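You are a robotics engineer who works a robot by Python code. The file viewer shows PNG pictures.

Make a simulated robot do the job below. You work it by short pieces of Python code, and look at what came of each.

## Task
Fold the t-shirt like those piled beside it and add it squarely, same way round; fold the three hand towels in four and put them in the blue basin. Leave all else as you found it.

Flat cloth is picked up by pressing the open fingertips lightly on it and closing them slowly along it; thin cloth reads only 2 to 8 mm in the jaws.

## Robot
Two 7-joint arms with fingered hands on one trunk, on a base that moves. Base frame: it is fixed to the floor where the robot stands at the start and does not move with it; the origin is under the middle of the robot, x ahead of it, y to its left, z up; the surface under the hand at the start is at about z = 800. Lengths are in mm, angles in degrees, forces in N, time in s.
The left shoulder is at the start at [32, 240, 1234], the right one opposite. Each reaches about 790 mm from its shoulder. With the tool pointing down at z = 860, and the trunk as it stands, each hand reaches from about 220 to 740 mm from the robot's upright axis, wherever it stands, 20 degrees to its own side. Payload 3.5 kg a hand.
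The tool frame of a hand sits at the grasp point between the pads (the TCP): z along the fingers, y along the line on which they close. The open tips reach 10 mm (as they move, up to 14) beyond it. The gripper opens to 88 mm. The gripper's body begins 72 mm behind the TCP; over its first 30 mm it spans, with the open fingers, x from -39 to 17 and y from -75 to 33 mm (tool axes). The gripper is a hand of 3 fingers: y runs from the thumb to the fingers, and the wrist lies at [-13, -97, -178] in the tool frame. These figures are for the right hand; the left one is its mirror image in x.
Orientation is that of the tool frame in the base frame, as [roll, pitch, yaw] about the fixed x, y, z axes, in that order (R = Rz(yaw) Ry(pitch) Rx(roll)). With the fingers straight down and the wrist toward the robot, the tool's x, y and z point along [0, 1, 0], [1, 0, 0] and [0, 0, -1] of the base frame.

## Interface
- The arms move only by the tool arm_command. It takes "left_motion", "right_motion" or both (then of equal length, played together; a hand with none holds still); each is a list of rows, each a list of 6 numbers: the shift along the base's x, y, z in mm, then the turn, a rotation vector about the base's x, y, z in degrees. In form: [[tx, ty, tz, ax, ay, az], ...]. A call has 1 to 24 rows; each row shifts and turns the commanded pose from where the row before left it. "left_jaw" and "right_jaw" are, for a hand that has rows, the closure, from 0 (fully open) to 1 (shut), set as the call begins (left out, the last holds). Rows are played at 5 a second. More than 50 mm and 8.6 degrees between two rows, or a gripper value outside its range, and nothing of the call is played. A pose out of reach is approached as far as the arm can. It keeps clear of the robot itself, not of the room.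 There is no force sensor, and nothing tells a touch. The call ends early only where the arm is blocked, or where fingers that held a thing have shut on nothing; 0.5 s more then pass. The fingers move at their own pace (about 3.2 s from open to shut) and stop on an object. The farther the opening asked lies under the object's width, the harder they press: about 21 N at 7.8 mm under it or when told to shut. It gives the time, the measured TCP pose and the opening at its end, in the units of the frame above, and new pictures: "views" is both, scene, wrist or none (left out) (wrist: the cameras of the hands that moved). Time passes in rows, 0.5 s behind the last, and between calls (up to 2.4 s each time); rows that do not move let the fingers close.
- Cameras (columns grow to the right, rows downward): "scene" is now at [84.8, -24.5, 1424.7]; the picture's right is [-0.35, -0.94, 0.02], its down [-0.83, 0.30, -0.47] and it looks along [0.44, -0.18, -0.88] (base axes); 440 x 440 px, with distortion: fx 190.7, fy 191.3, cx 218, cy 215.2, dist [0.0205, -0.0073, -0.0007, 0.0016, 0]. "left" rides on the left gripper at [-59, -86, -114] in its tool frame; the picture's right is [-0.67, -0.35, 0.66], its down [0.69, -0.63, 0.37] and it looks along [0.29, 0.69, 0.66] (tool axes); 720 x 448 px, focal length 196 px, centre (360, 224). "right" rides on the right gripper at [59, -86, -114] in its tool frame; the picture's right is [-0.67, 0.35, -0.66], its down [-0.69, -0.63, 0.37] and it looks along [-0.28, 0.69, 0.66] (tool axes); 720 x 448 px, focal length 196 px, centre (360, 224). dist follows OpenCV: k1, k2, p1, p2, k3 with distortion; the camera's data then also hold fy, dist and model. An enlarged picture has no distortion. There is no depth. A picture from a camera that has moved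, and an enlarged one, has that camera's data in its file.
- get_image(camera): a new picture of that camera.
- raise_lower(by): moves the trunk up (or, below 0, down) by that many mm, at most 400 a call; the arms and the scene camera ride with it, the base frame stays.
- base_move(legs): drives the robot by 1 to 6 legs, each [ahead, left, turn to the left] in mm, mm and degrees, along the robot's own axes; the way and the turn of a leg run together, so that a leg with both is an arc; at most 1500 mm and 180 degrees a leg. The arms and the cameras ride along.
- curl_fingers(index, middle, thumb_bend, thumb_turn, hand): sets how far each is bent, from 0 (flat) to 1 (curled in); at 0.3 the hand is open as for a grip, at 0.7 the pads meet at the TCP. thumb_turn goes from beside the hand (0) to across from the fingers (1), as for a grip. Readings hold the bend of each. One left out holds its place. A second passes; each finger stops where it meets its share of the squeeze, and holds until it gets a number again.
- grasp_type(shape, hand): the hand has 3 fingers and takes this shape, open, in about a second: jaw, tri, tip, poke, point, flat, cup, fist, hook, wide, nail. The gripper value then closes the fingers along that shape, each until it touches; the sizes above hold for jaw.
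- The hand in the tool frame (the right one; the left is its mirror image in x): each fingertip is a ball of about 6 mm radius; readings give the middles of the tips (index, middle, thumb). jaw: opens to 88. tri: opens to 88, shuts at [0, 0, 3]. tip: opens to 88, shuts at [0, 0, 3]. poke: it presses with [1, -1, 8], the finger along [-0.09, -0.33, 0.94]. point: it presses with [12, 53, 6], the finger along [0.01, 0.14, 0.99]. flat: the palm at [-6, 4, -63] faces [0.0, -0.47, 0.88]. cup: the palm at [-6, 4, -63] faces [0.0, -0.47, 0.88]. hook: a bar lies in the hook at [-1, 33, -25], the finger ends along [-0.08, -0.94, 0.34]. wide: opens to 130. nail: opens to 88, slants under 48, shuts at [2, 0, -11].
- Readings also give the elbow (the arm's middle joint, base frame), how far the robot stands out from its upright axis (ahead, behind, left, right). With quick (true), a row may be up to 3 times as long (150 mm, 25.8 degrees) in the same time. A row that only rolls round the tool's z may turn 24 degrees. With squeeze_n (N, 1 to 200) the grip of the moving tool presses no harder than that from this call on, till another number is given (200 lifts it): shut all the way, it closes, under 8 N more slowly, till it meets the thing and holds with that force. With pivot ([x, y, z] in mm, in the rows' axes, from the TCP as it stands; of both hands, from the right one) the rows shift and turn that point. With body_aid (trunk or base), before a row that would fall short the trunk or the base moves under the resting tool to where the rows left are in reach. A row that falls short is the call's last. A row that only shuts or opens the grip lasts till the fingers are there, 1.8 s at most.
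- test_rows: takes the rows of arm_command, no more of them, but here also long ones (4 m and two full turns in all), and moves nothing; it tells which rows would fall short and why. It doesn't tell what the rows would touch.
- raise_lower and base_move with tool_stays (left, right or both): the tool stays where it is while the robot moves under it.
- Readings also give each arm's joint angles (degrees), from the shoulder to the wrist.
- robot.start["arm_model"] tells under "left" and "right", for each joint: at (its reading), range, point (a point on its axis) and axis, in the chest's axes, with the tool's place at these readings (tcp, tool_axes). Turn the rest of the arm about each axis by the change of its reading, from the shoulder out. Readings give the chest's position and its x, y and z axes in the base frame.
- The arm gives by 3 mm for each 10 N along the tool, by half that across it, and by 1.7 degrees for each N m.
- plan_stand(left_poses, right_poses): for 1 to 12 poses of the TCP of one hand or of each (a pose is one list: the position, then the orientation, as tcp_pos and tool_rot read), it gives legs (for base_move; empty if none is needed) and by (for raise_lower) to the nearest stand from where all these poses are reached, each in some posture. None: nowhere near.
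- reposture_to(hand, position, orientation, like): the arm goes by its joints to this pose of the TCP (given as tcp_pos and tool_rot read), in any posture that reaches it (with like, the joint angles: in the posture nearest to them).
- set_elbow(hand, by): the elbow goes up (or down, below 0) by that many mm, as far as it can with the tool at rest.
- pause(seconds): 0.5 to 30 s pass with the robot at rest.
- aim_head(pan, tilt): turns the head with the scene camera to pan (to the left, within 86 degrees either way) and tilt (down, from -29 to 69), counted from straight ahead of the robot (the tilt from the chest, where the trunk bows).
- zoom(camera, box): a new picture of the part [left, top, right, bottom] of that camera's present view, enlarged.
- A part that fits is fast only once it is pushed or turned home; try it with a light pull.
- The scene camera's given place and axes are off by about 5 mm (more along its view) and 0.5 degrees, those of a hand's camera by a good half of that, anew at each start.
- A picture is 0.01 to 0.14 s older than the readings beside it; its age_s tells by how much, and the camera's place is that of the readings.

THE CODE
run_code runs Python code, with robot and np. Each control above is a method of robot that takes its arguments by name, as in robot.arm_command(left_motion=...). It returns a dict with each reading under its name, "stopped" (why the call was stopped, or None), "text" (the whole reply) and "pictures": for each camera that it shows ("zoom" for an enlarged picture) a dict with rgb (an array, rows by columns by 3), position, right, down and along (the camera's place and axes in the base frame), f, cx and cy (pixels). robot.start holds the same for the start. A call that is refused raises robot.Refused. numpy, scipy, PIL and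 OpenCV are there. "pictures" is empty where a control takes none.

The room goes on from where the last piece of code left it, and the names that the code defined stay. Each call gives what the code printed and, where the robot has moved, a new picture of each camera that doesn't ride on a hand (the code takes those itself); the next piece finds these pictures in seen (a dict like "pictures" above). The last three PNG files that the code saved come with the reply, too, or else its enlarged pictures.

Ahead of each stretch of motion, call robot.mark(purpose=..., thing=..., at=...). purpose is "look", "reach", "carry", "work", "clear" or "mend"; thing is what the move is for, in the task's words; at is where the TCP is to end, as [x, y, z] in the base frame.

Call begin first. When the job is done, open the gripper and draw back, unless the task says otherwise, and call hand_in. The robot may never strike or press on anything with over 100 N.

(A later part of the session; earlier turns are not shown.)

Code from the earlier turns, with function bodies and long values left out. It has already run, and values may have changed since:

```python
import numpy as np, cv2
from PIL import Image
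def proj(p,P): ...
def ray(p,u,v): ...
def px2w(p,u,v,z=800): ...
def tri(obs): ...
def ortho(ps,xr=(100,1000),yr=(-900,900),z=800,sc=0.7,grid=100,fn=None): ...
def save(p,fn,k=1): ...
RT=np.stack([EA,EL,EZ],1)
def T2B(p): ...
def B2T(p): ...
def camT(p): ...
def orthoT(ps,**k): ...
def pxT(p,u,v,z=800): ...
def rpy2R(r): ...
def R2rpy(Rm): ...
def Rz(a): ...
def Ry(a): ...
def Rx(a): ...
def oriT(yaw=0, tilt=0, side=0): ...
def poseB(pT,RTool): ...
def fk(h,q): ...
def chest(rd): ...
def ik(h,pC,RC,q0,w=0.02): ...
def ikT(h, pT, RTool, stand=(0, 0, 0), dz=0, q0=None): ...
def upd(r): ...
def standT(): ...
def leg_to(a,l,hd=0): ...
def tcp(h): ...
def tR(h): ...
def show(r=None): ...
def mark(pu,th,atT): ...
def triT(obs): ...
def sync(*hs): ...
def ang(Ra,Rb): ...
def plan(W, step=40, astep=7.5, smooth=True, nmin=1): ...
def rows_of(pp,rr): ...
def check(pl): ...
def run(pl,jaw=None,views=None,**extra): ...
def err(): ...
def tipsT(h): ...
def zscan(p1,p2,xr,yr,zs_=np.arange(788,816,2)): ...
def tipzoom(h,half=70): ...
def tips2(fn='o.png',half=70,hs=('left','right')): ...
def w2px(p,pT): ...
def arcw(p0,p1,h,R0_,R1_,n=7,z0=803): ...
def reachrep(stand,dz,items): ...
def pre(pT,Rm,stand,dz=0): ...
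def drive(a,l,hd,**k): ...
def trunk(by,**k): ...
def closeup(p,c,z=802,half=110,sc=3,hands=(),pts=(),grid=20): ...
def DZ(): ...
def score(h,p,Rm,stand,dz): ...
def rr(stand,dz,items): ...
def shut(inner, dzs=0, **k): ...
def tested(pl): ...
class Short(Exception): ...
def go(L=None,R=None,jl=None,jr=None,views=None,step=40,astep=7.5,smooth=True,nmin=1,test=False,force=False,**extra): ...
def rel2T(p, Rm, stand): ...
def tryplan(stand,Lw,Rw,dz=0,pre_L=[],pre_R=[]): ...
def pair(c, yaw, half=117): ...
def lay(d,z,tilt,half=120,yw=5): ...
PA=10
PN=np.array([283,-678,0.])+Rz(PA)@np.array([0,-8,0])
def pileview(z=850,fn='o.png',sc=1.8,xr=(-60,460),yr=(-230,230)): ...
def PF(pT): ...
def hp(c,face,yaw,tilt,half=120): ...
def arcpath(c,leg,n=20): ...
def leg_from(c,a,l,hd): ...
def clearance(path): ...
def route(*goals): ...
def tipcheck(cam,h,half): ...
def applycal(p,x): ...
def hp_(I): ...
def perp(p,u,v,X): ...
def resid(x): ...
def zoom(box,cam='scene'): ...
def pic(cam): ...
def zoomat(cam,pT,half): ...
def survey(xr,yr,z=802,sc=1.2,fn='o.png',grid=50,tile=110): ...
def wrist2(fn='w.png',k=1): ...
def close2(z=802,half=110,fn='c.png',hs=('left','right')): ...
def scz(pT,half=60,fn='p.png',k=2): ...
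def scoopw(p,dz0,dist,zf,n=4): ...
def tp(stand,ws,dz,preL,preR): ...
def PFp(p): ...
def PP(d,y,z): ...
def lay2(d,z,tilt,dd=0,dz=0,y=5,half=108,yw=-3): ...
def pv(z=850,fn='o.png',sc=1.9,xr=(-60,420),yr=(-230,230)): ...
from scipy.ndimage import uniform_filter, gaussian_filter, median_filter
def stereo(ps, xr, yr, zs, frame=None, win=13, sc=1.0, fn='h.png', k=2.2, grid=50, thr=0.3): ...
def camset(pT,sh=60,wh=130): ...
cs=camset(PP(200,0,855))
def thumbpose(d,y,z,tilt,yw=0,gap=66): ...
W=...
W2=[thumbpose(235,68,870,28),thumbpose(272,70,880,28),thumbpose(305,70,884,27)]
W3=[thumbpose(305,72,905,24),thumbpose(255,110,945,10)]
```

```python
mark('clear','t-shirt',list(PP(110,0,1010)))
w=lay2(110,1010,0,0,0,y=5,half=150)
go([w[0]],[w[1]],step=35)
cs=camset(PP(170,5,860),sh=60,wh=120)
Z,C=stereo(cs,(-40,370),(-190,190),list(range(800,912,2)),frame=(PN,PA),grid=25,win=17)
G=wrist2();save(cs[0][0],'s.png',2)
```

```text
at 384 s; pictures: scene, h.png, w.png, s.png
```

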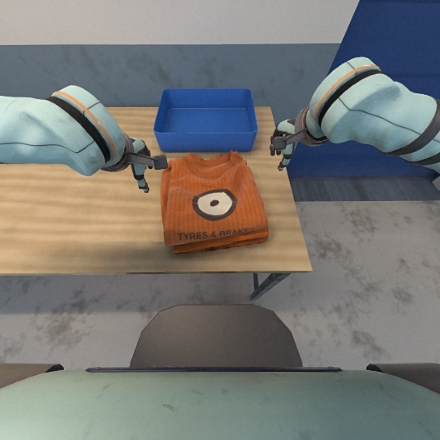

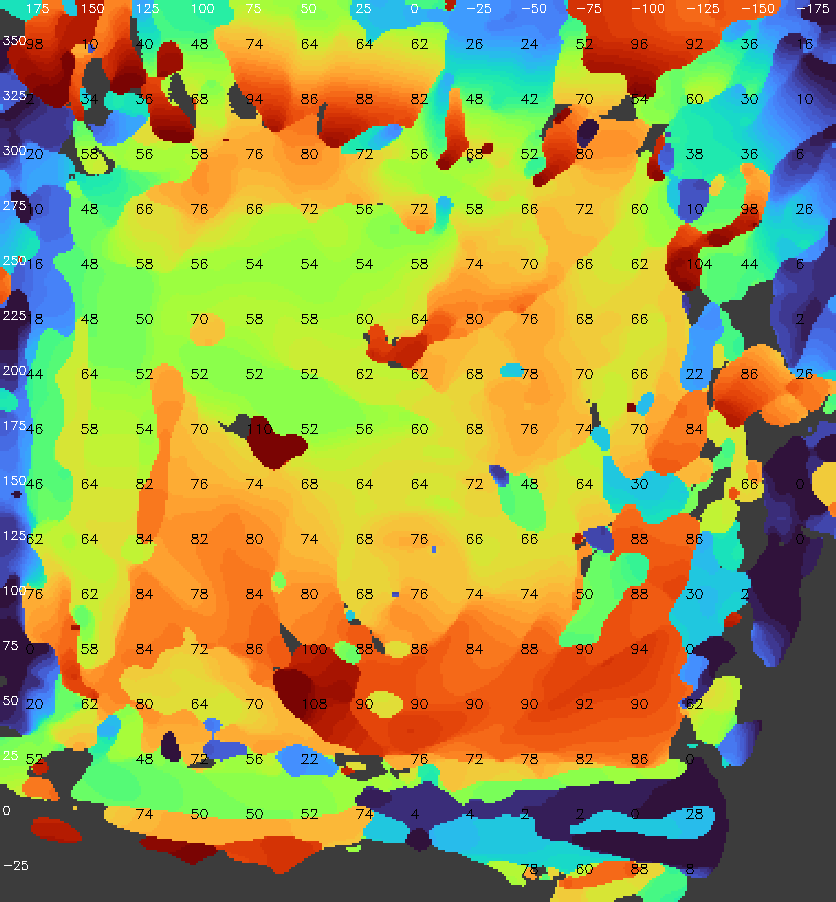

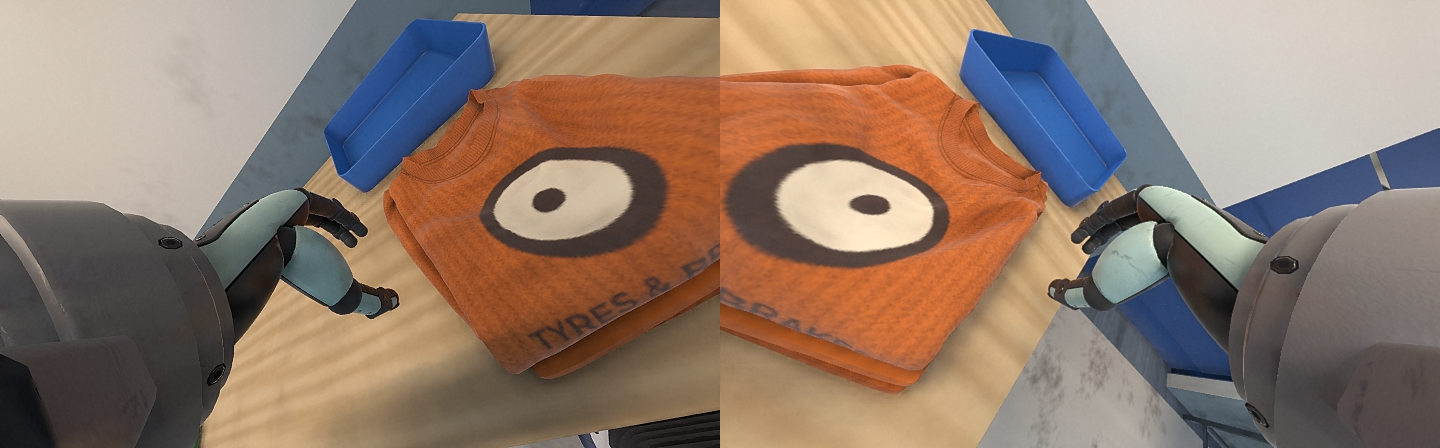

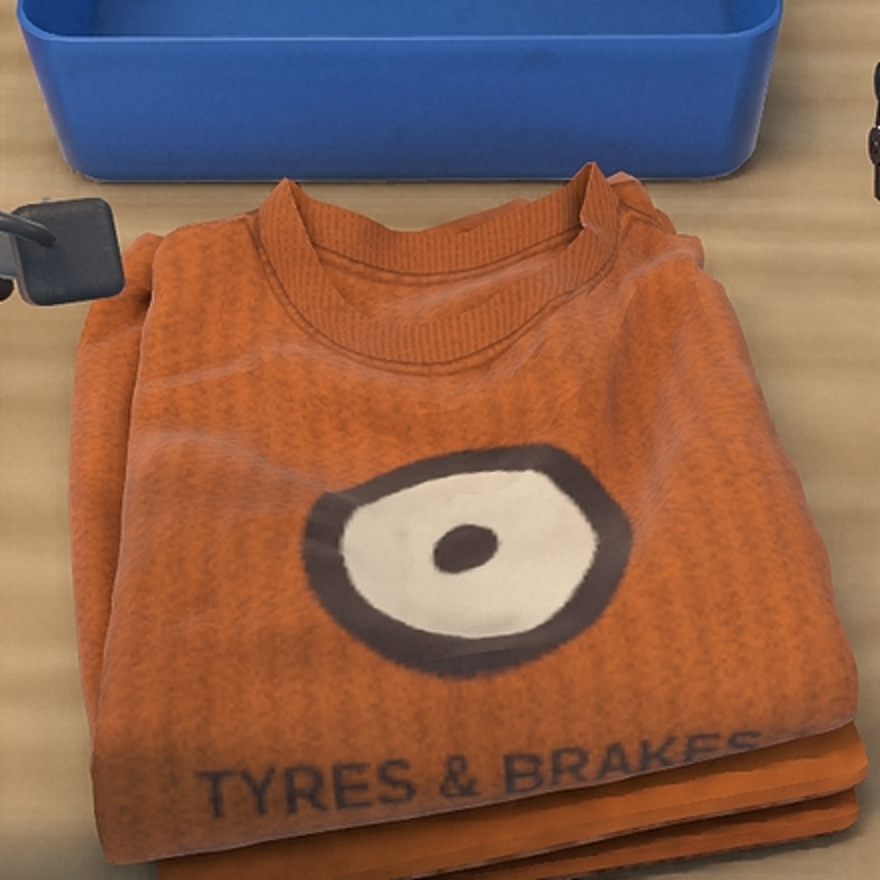

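```python
def press(d,z,yl=82,yr=-66,yw=85):
    return (PP(d,yl,z),oriT(PA-yw,0)),(PP(d,yr,z),oriT(PA+yw,0))
for yw in (85,75,65):
    ws=[press(45,925,yw=yw,yl=88,yr=-72),press(34,880,yw=yw),press(28,848,yw=yw)]
    print(yw,end=' ');pl=go([w[0] for w in ws],[w[1] for w in ws],test=True,step=[35,18,10])
```

```text
85 rows 18 OK
75 rows 17 OK
65 rows 15 OK
at 384 s; pictures: scene
```

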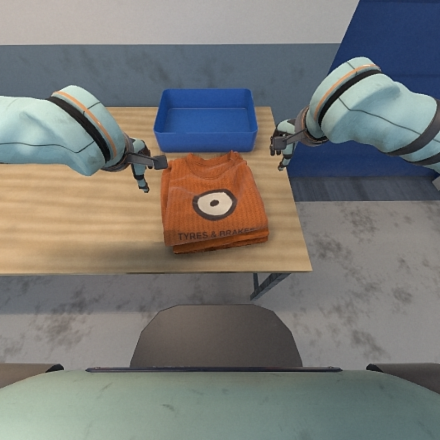

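```python
mark('work','t-shirt',list(PP(28,82,848)))
ws=[press(45,925,yl=88,yr=-72),press(34,880),press(28,849)]
go([w[0] for w in ws],[w[1] for w in ws],jl=0.12,jr=0.12,step=[35,18,10])
print([PFp(t) for h in('left','right') for t in tipsT(h)],tcp('left'),tcp('right'))
G=wrist2();save(zoomat('scene',PP(150,5,850),62),'s.png',2)
```

```text
[array([ 26.7,  35.9, 846.4]), array([ 41. ,  37.2, 845.7]), array([ 23.4, 125.6, 847. ]), array([ 26.2, -20.6, 846.3]), array([ 40. , -22.5, 847.3]), array([  23.2, -110.5,  845.8])] [ 297.61878073 -600.83603533  848.9       ] [ 322.33381652 -746.13151705  849.8       ]
at 388 s; pictures: scene, w.png, s.png
```

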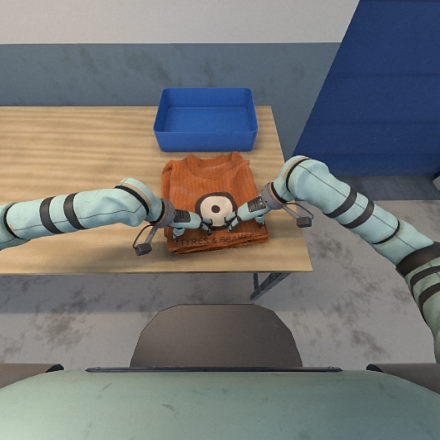

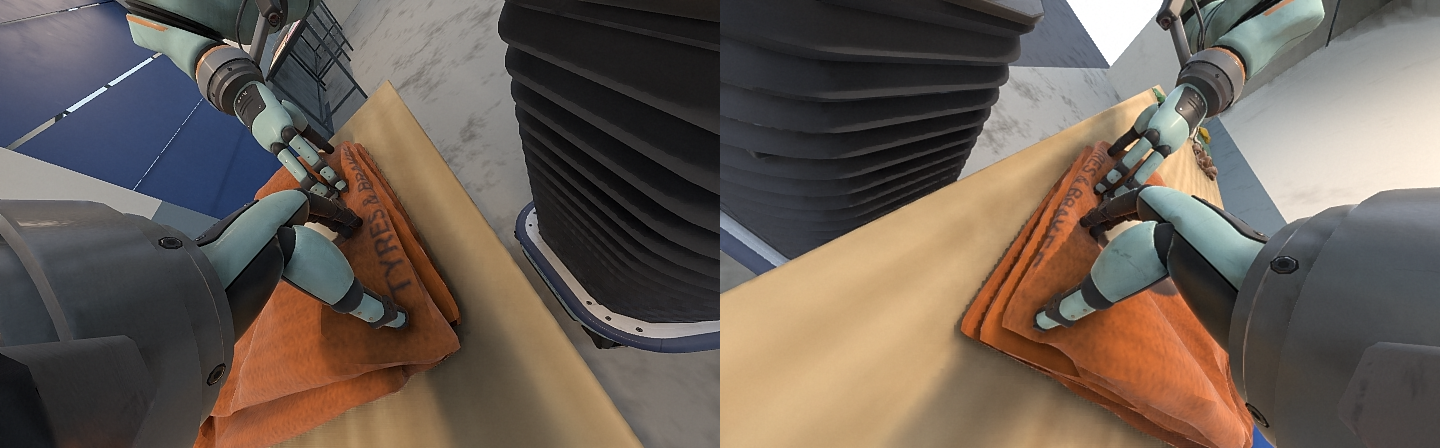

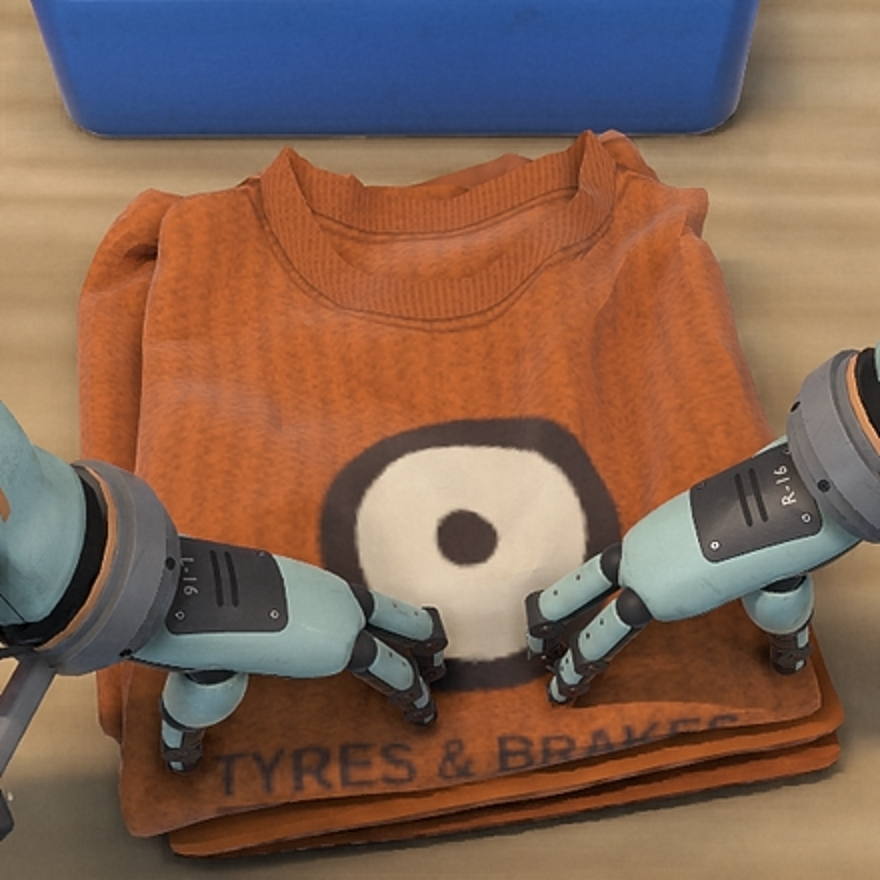

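```python
w=press(28,845.5);w=(w[0],(w[1][0]+[0,0,0.7],w[1][1]))
go([w[0]],[w[1]],nmin=3);print(tcp('left'),tcp('right'))
mark('clear','t-shirt',list(PP(70,120,940)))
ws=[press(28,875),press(70,940,yl=125,yr=-110,yw=60)]
go([w[0] for w in ws],[w[1] for w in ws],step=[15,30])
cs=camset(PP(120,5,860),sh=64,wh=150)
Z,C=stereo(cs,(-40,370),(-190,190),list(range(800,912,2)),frame=(PN,PA),grid=25,win=17)
G=wrist2();save(cs[0][0],'s.png',2)
```

```text
[ 297.60352574 -600.52017574  845.3       ] [ 322.38523397 -746.54060902  847.3       ]
at 392 s; pictures: scene, h.png, w.png, s.png
```

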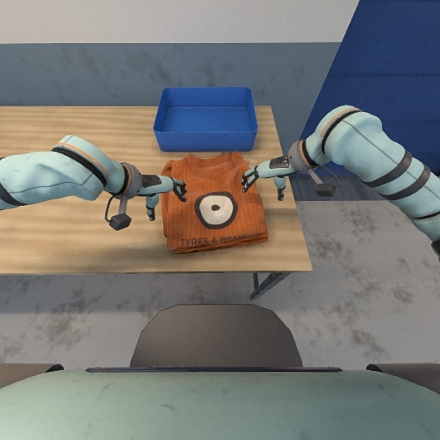

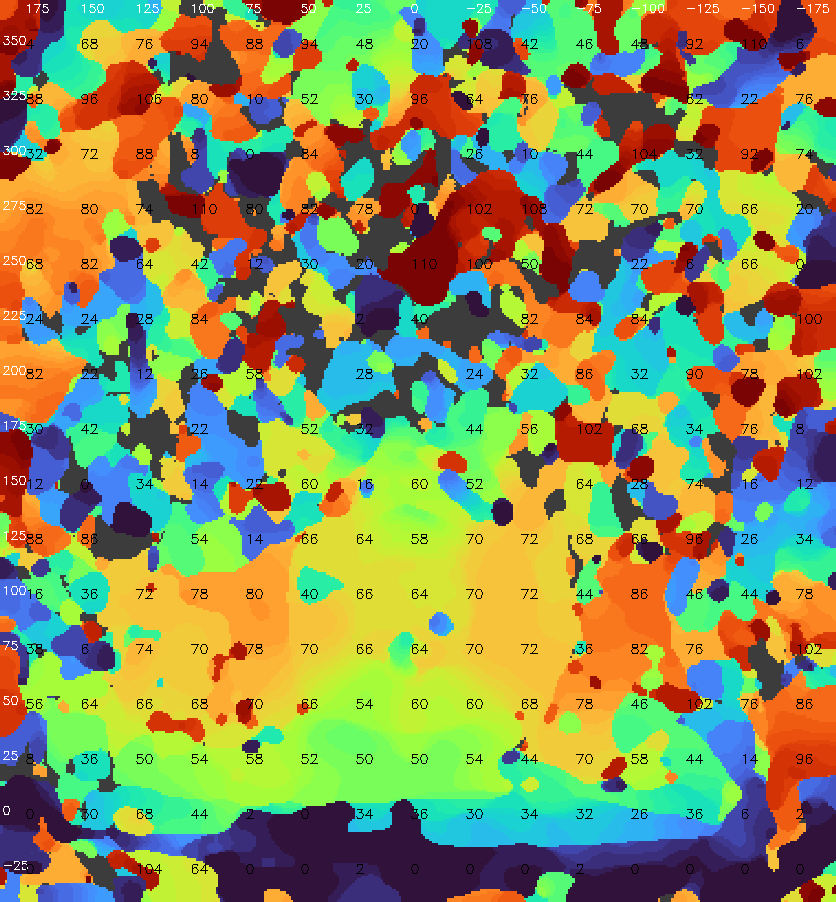

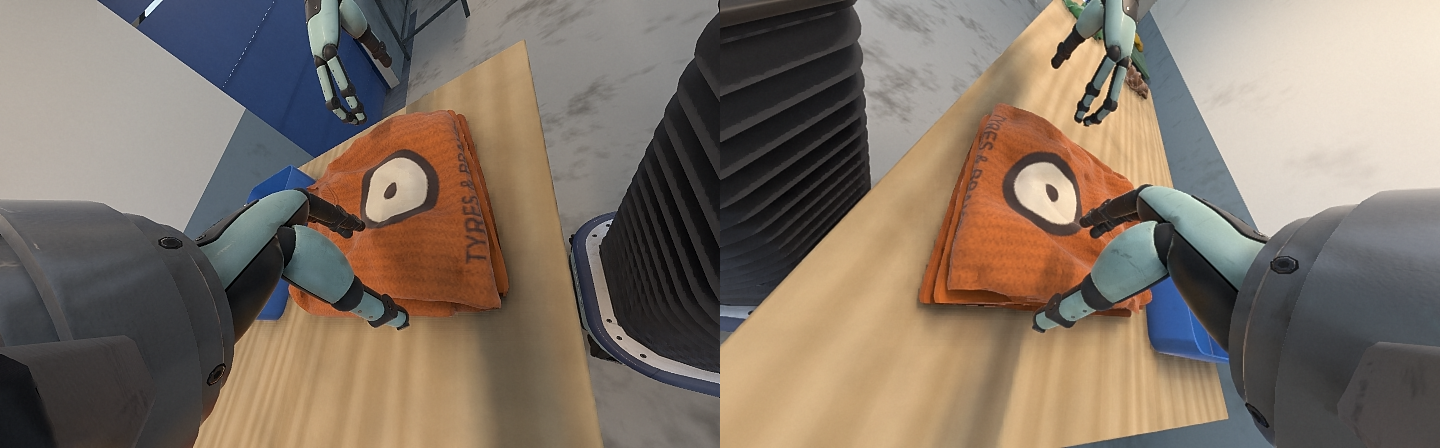

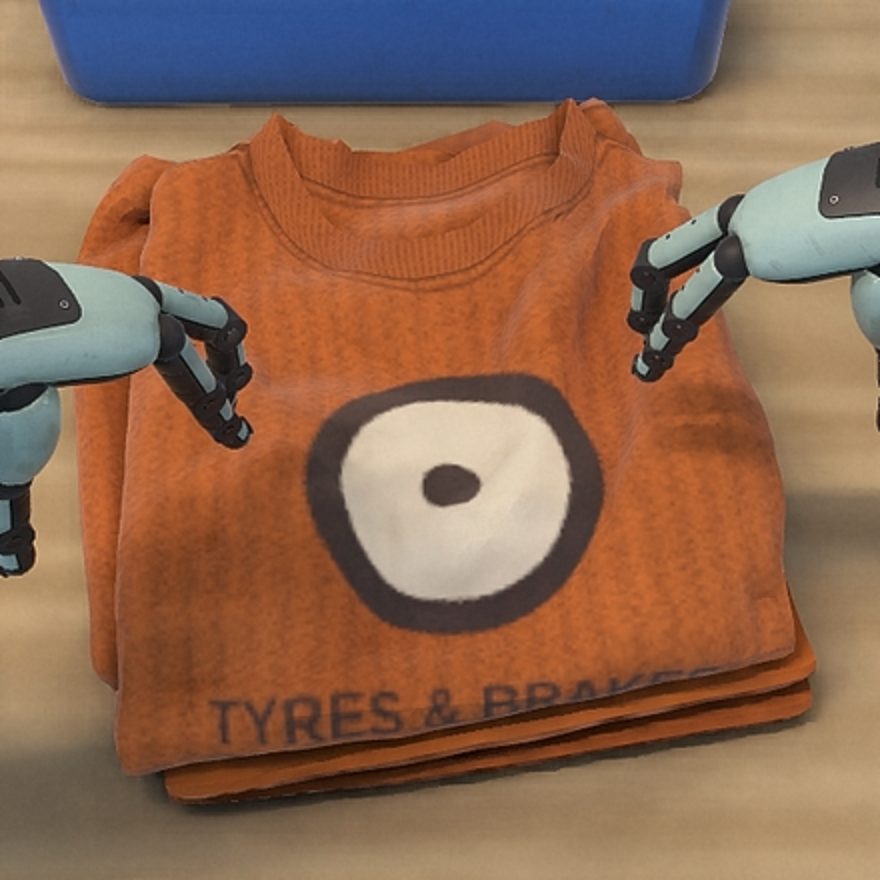

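```python
pats=[press(100,895,yw=75),press(100,849,yw=75),press(104,880,yw=73),press(150,897,yw=68),press(185,885,yw=65),press(188,849,yw=65),press(192,882,yw=62),press(235,903,yw=50,yl=86,yr=-72),press(262,890,yw=42,yl=88,yr=-76),press(264,850,yw=42,yl=88,yr=-76),press(260,890,yw=42,yl=88,yr=-76)]
pl=go([w[0] for w in pats],[w[1] for w in pats],test=True,step=18)
for w in (pats[9],):
    for p,R_ in w: print([ (p+R_@np.array(t)).round() for t in ([0,44,3],[0,-44,3],[0,58,-45])])
```

```text
rows 26 OK
[array([ 566., -577.,  847.]), array([ 492., -530.,  847.]), array([ 578., -584.,  895.])]
[array([ 585., -680.,  847.]), array([ 530., -750.,  847.]), array([ 593., -669.,  895.])]
at 392 s; pictures: scene
```

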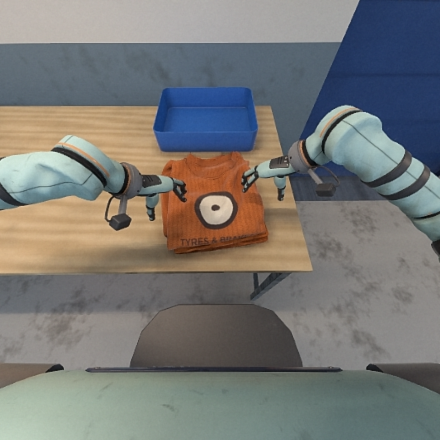

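```python
mark('work','t-shirt',list(PP(188,82,849)))
P1=pats[:8]
go([w[0] for w in P1],[w[1] for w in P1],step=[25,13,16,25,20,12,16,25])
save(zoomat('scene',PP(160,5,850),62),'s.png',2);G=wrist2()
```

```text
at 396 s; pictures: scene, s.png, w.png
```

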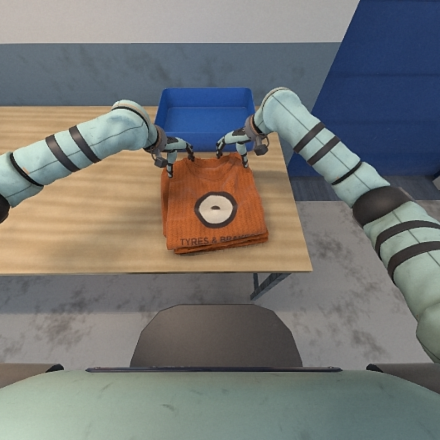

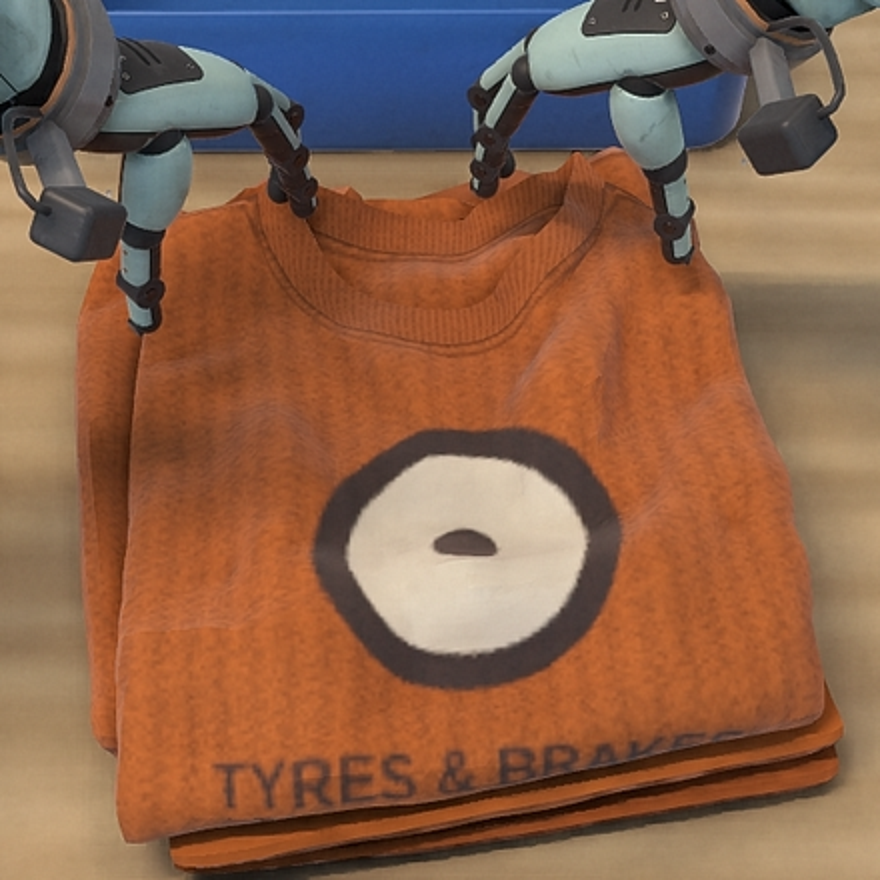

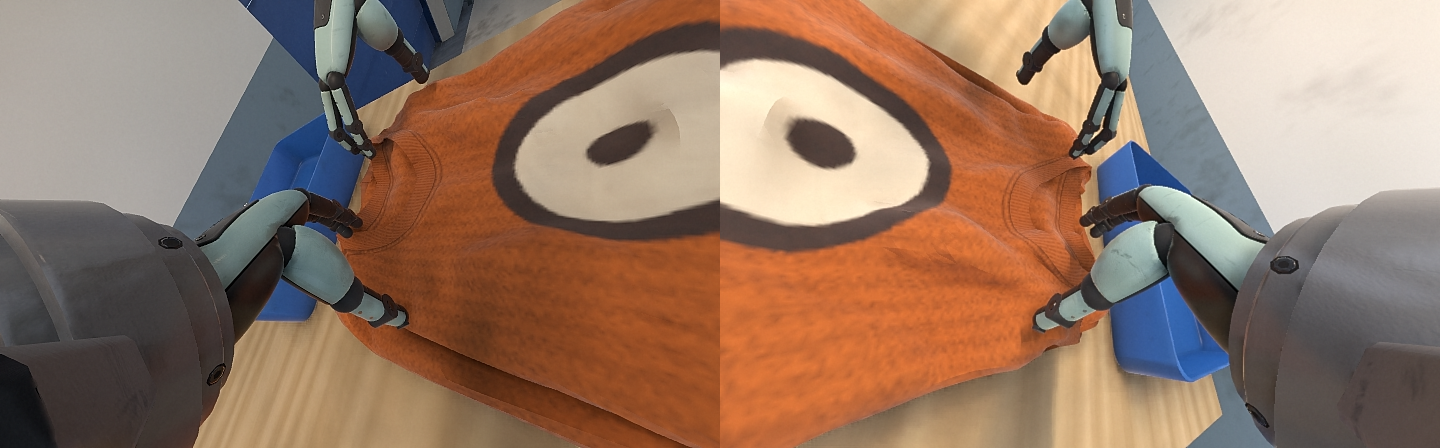

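```python
print(PFp(tcp('left')),PFp(tcp('right')))
mark('work','t-shirt',list(PP(262,90,851)))
def sh(z,d=262): return (PP(d,90,z),oriT(PA-35,0)),(PP(d-6,-92,z),oriT(PA+22,0))
ws=[sh(893),sh(851),sh(890,260)]
go([w[0] for w in ws],[w[1] for w in ws],step=[20,12,16])
mark('clear','t-shirt',list(PP(110,150,1010)))
w=lay2(110,1010,0,0,0,y=5,half=150)
go([w[0]],[w[1]],step=38)
cs=camset(PP(170,5,860),sh=64,wh=120)
Z,C=stereo(cs,(-40,370),(-190,190),list(range(800,912,2)),frame=(PN,PA),grid=25,win=17)
zz=pv(852);G=wrist2()
```

```text
[235.6  85.5 901.8] [234.8 -72.1 901.9]
at 400 s; pictures: scene, h.png, o.png, w.png
```

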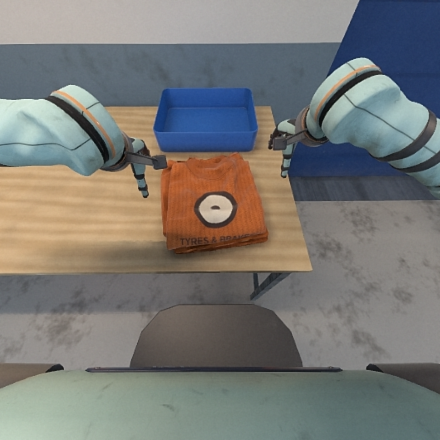

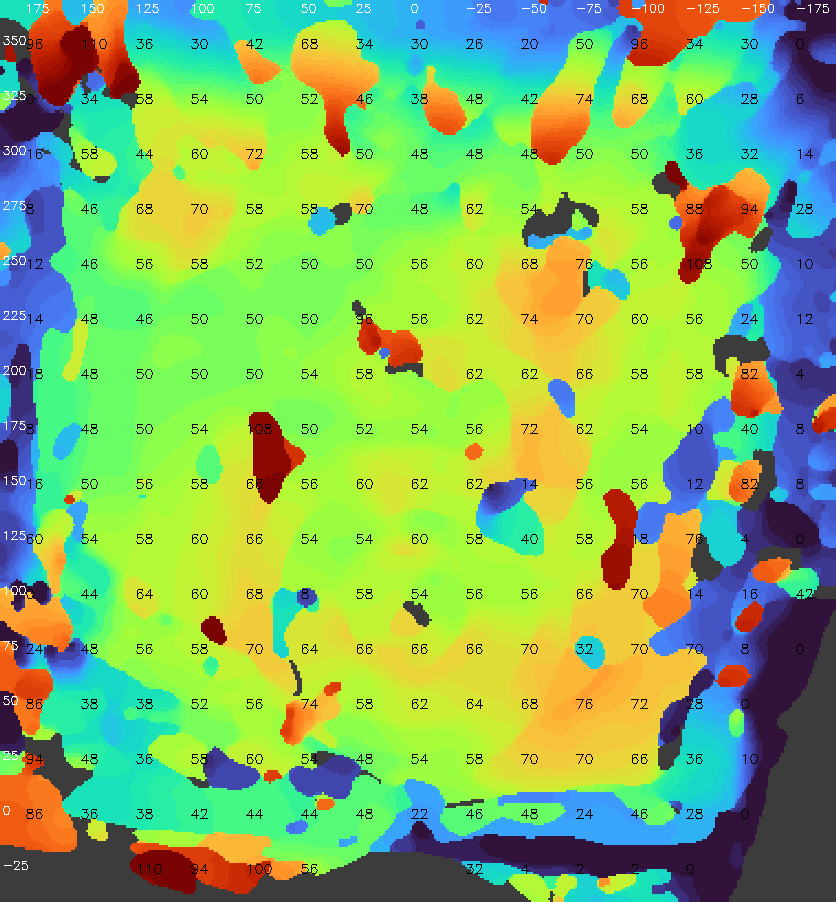

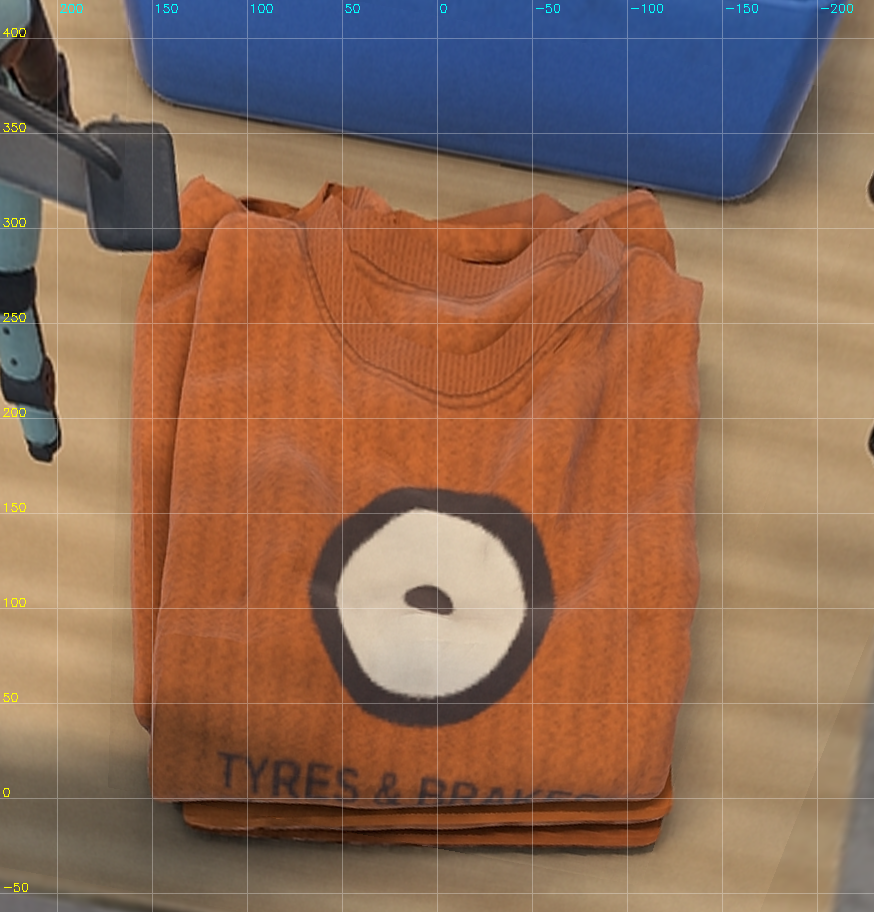

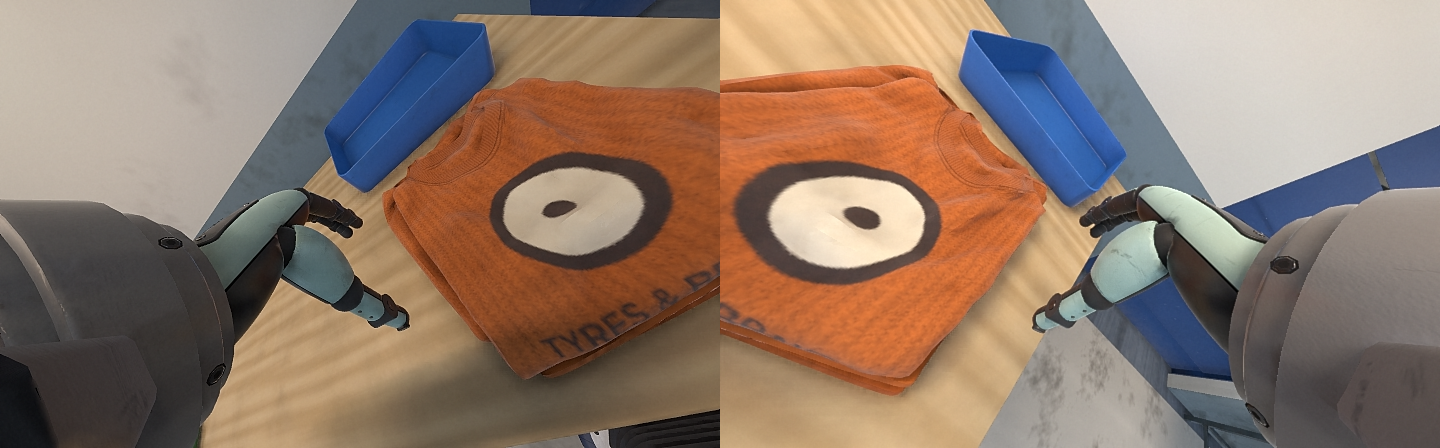

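```python
mark('reach','hand towels',[400,450,1100])
legs,cl=route((-40,400,0));print(cl)
trunk(100)
r=upd(robot.base_move(legs=legs));sync();print(r.get('stopped'),standT(),DZ(),tcp('left'),tcp('right'))
ps=survey((200,950),(250,880),z=815,sc=1.3)
```

```text
(55, 81)
None [-33.7361202  402.22097682  -0.7       ] 0.20000000000004547 [ 394.68410214  547.04971394 1108.9       ] [ 446.21159621  251.05127247 1108.9       ]
at 408 s; pictures: scene, o.png
```

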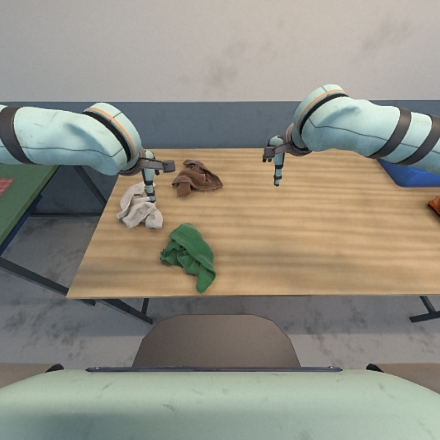

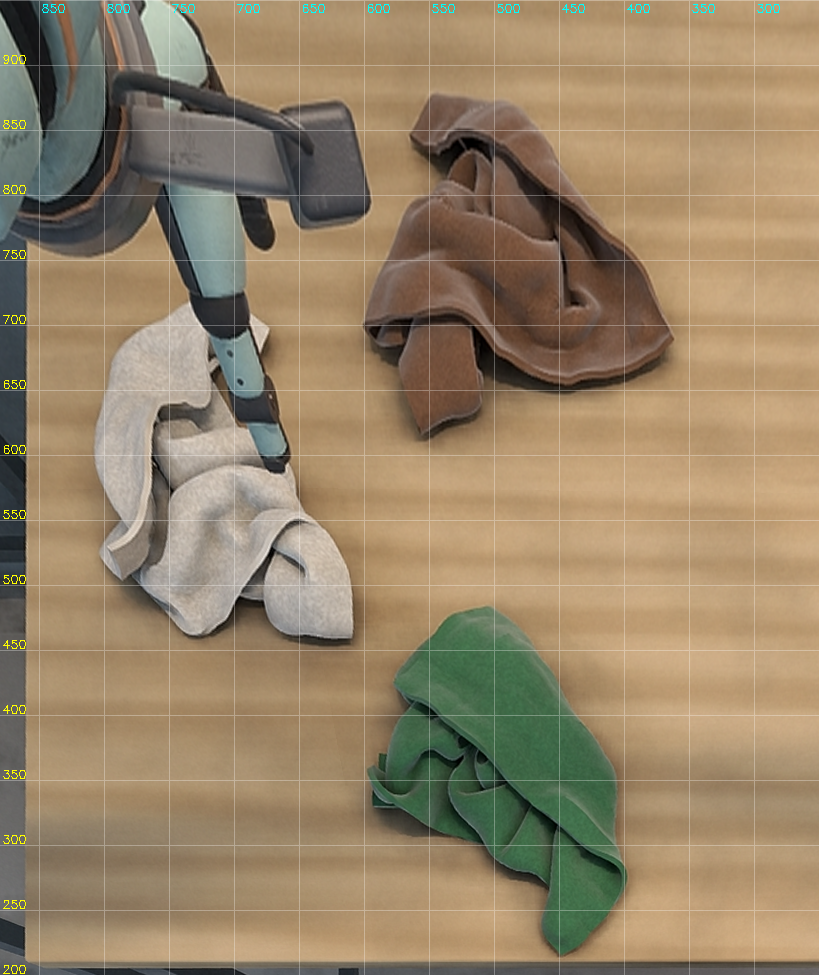

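```python
cg=[350,500,820]
zs=zoomat('scene',cg,38);save(zs,'s.png',2.4)
zl=zoomat('left',cg,110);zr=zoomat('right',cg,90)
save(zl,'p.png',1.8);save(zr,'w.png',1.8)
```

```text
at 408 s; pictures: s.png, p.png, w.png
```

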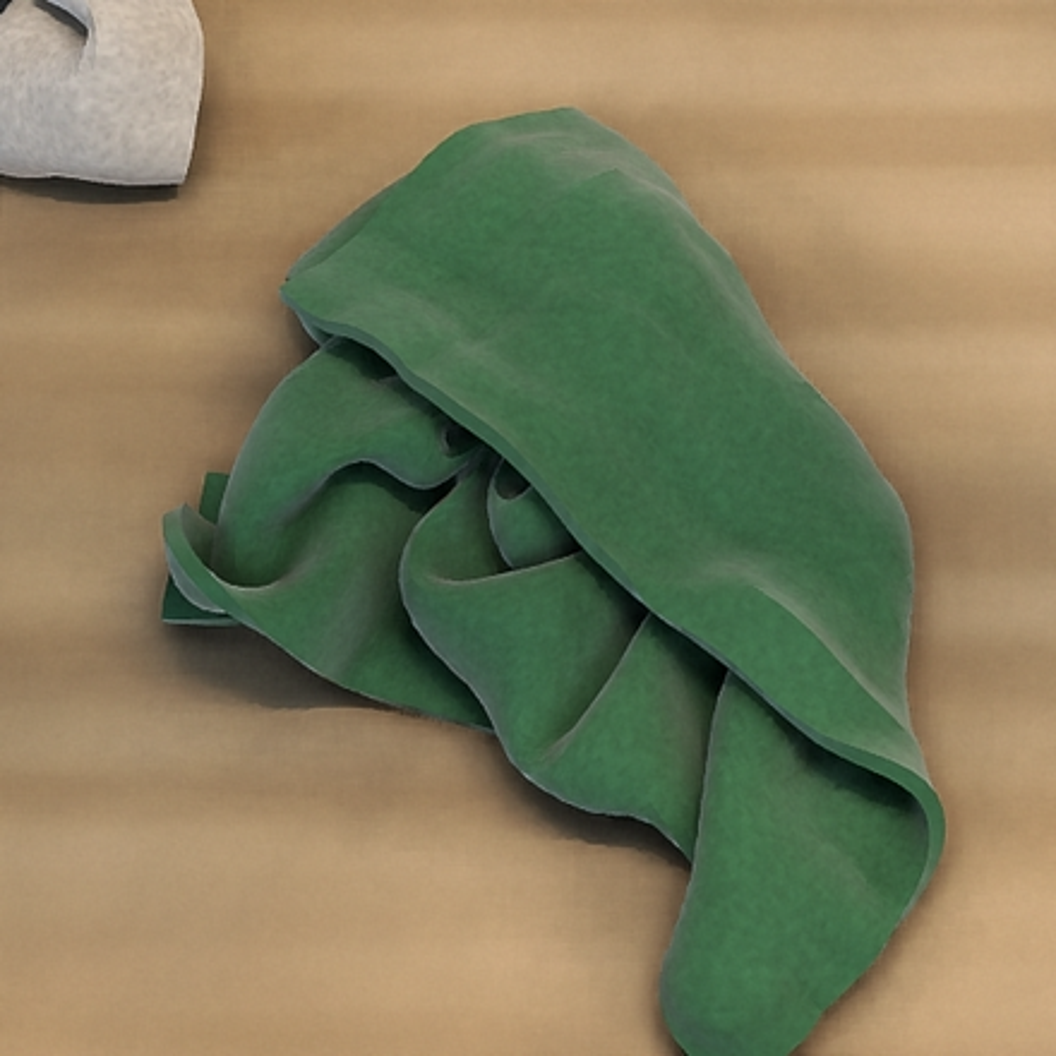

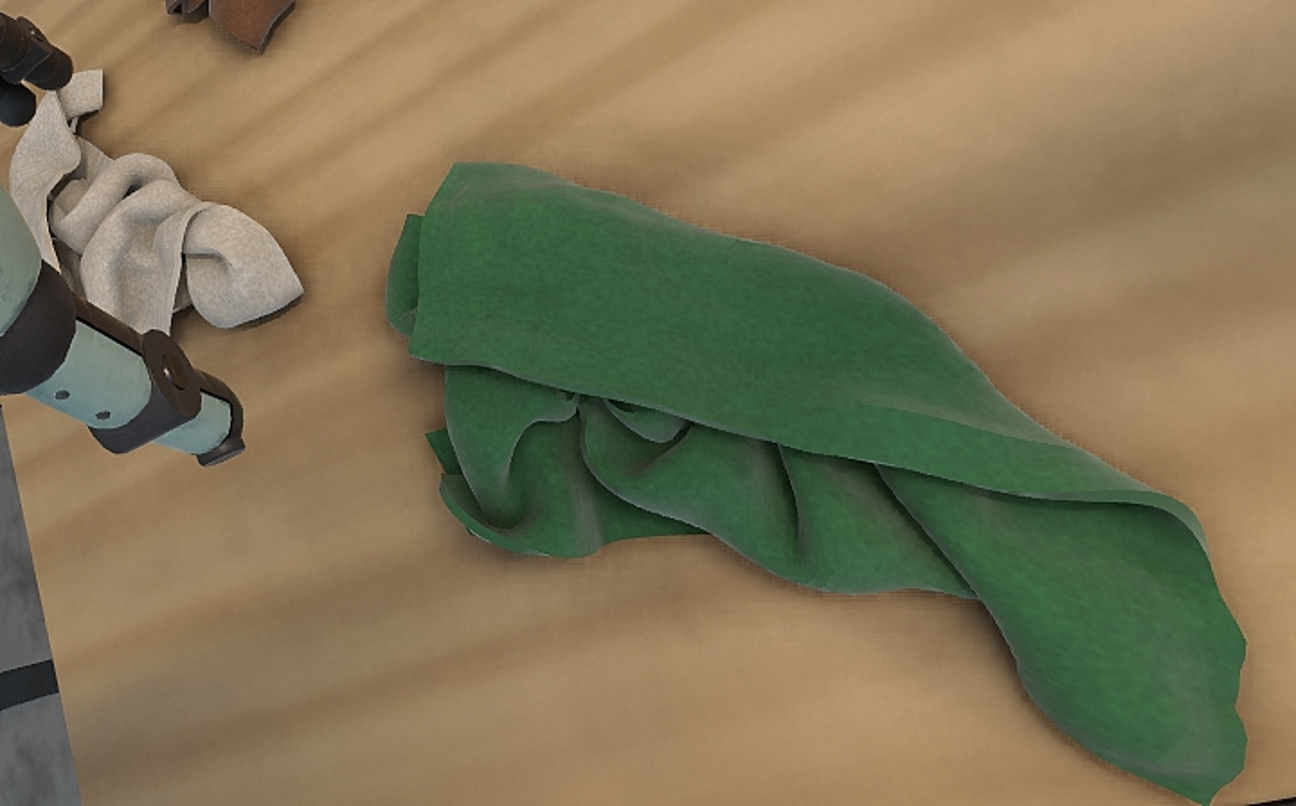

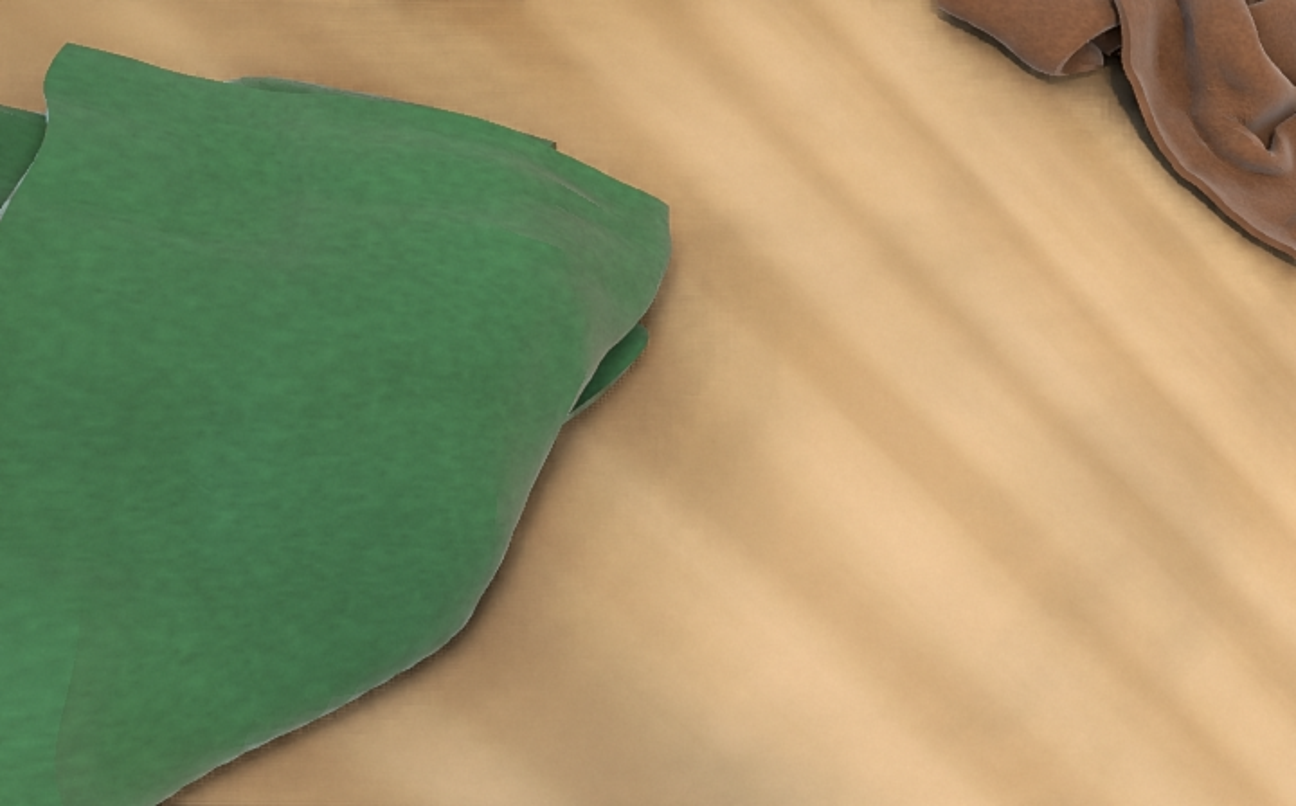

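```python
print(triT([(zs,283/2.4,290/2.4),(zl,410/1.8,355/1.8),(zr,68/1.8,43/1.8)]))
print(triT([(zs,163/2.4,622/2.4),(zl,470/1.8,533/1.8)]),triT([(zs,207/2.4,473/2.4),(zl,426/1.8,433/1.8)]),triT([(zl,408/1.8,214/1.8),(zr,556/1.8,142/1.8)]))
z2=zoomat('scene',[245,435,815],22);zl2=zoomat('left',[245,435,815],60);zr2=zoomat('right',[300,440,815],100)
save(z2,'s.png',1.8)
Image.fromarray(np.hstack([q['rgb'] for q in (zl2,zr2) if q is not None])).save('p.png')
save(zoomat('scene',[370,590,815],22),'w.png',1.8)
```

```text
(array([400.3, 565.2, 855.6]), [array([-1.3,  0.7]), array([-0.5, -2.4]), array([-4.5,  0.9])])
(array([333.9, 596.5, 804.3]), [array([-0.8, -0. ]), array([ 0.5, -0.3])]) (array([376.4, 592. , 802.2]), [array([ 0.2, -0. ]), array([-0.1,  0.1])]) (array([471.5, 537.5, 809.2]), [array([-0.8, -0.8]), array([-1.6,  1.1])])
at 408 s; pictures: s.png, p.png, w.png
```

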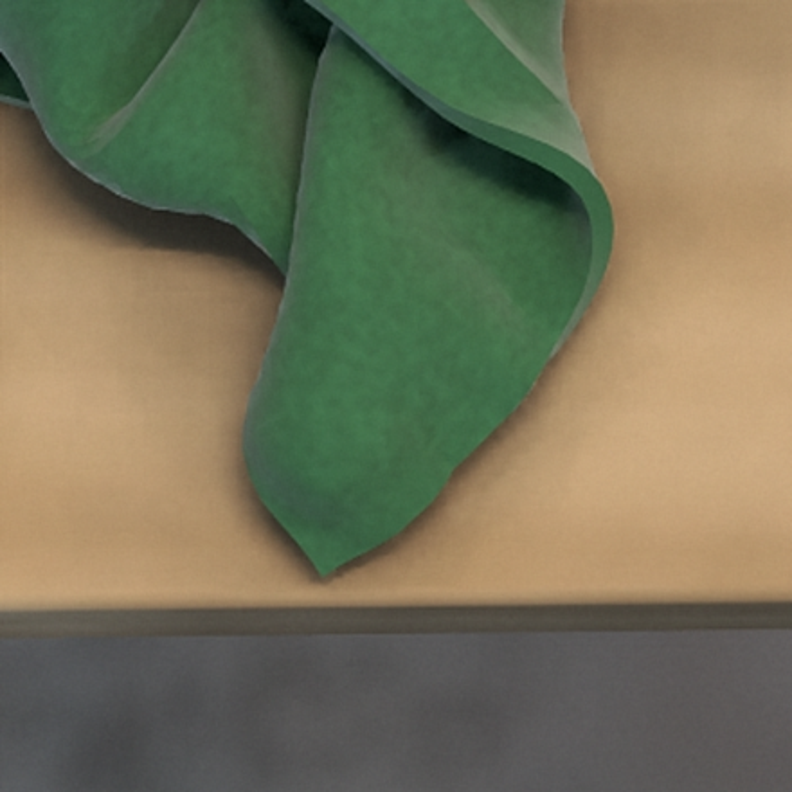

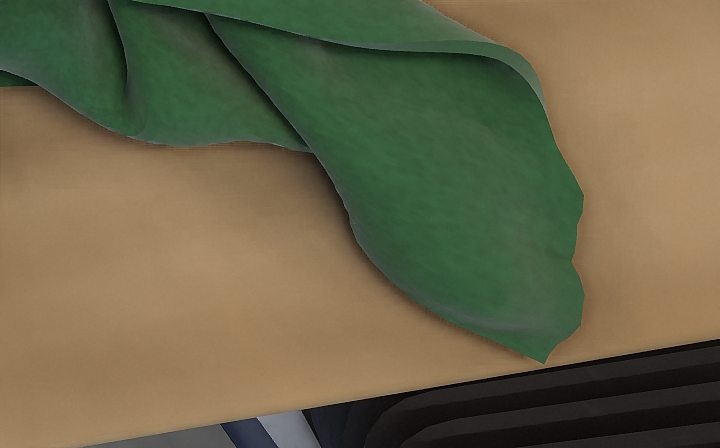

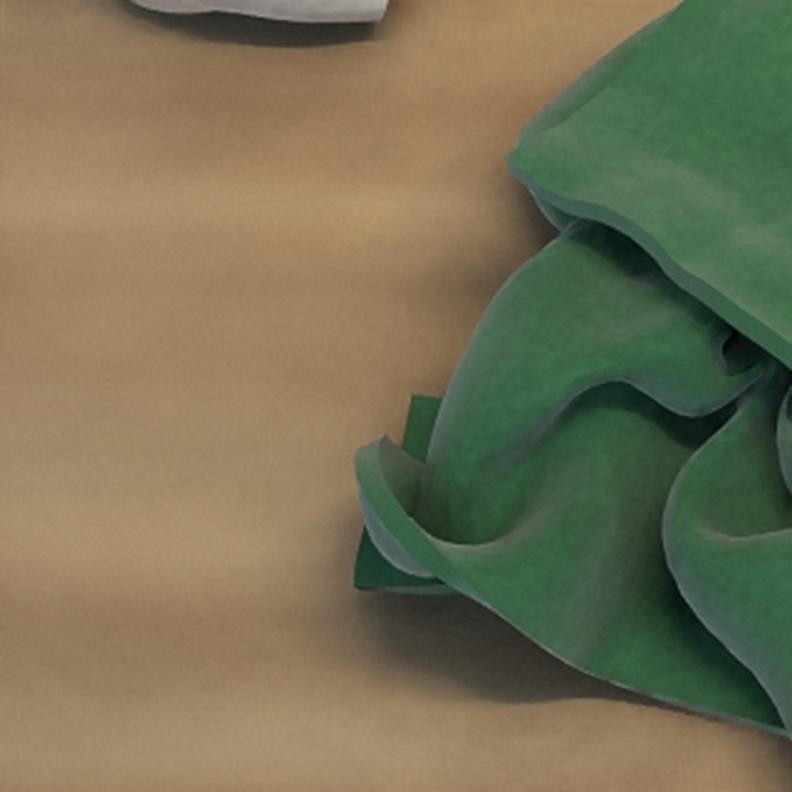

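```python
cs=[[zoomat('scene',cg,42)],[zoomat('left',cg,110),zoomat('left',[390,560,840],50)],[zr]]
Z,C=stereo(cs,(200,490),(380,630),list(range(800,890,2)),grid=20,win=13,k=3.2)
print(triT([(z2,325/1.8,575/1.8),(zl2,545,362)]))
orthoT(cs[1],xr=(200,490),yr=(380,630),z=845,sc=3.2,grid=20,fn='o.png')
```

```text
(array([217.7, 449.9, 803.7]), [array([-3.5,  1.2]), array([ 3.5, -2.6])])
at 408 s; pictures: h.png, o.png
```

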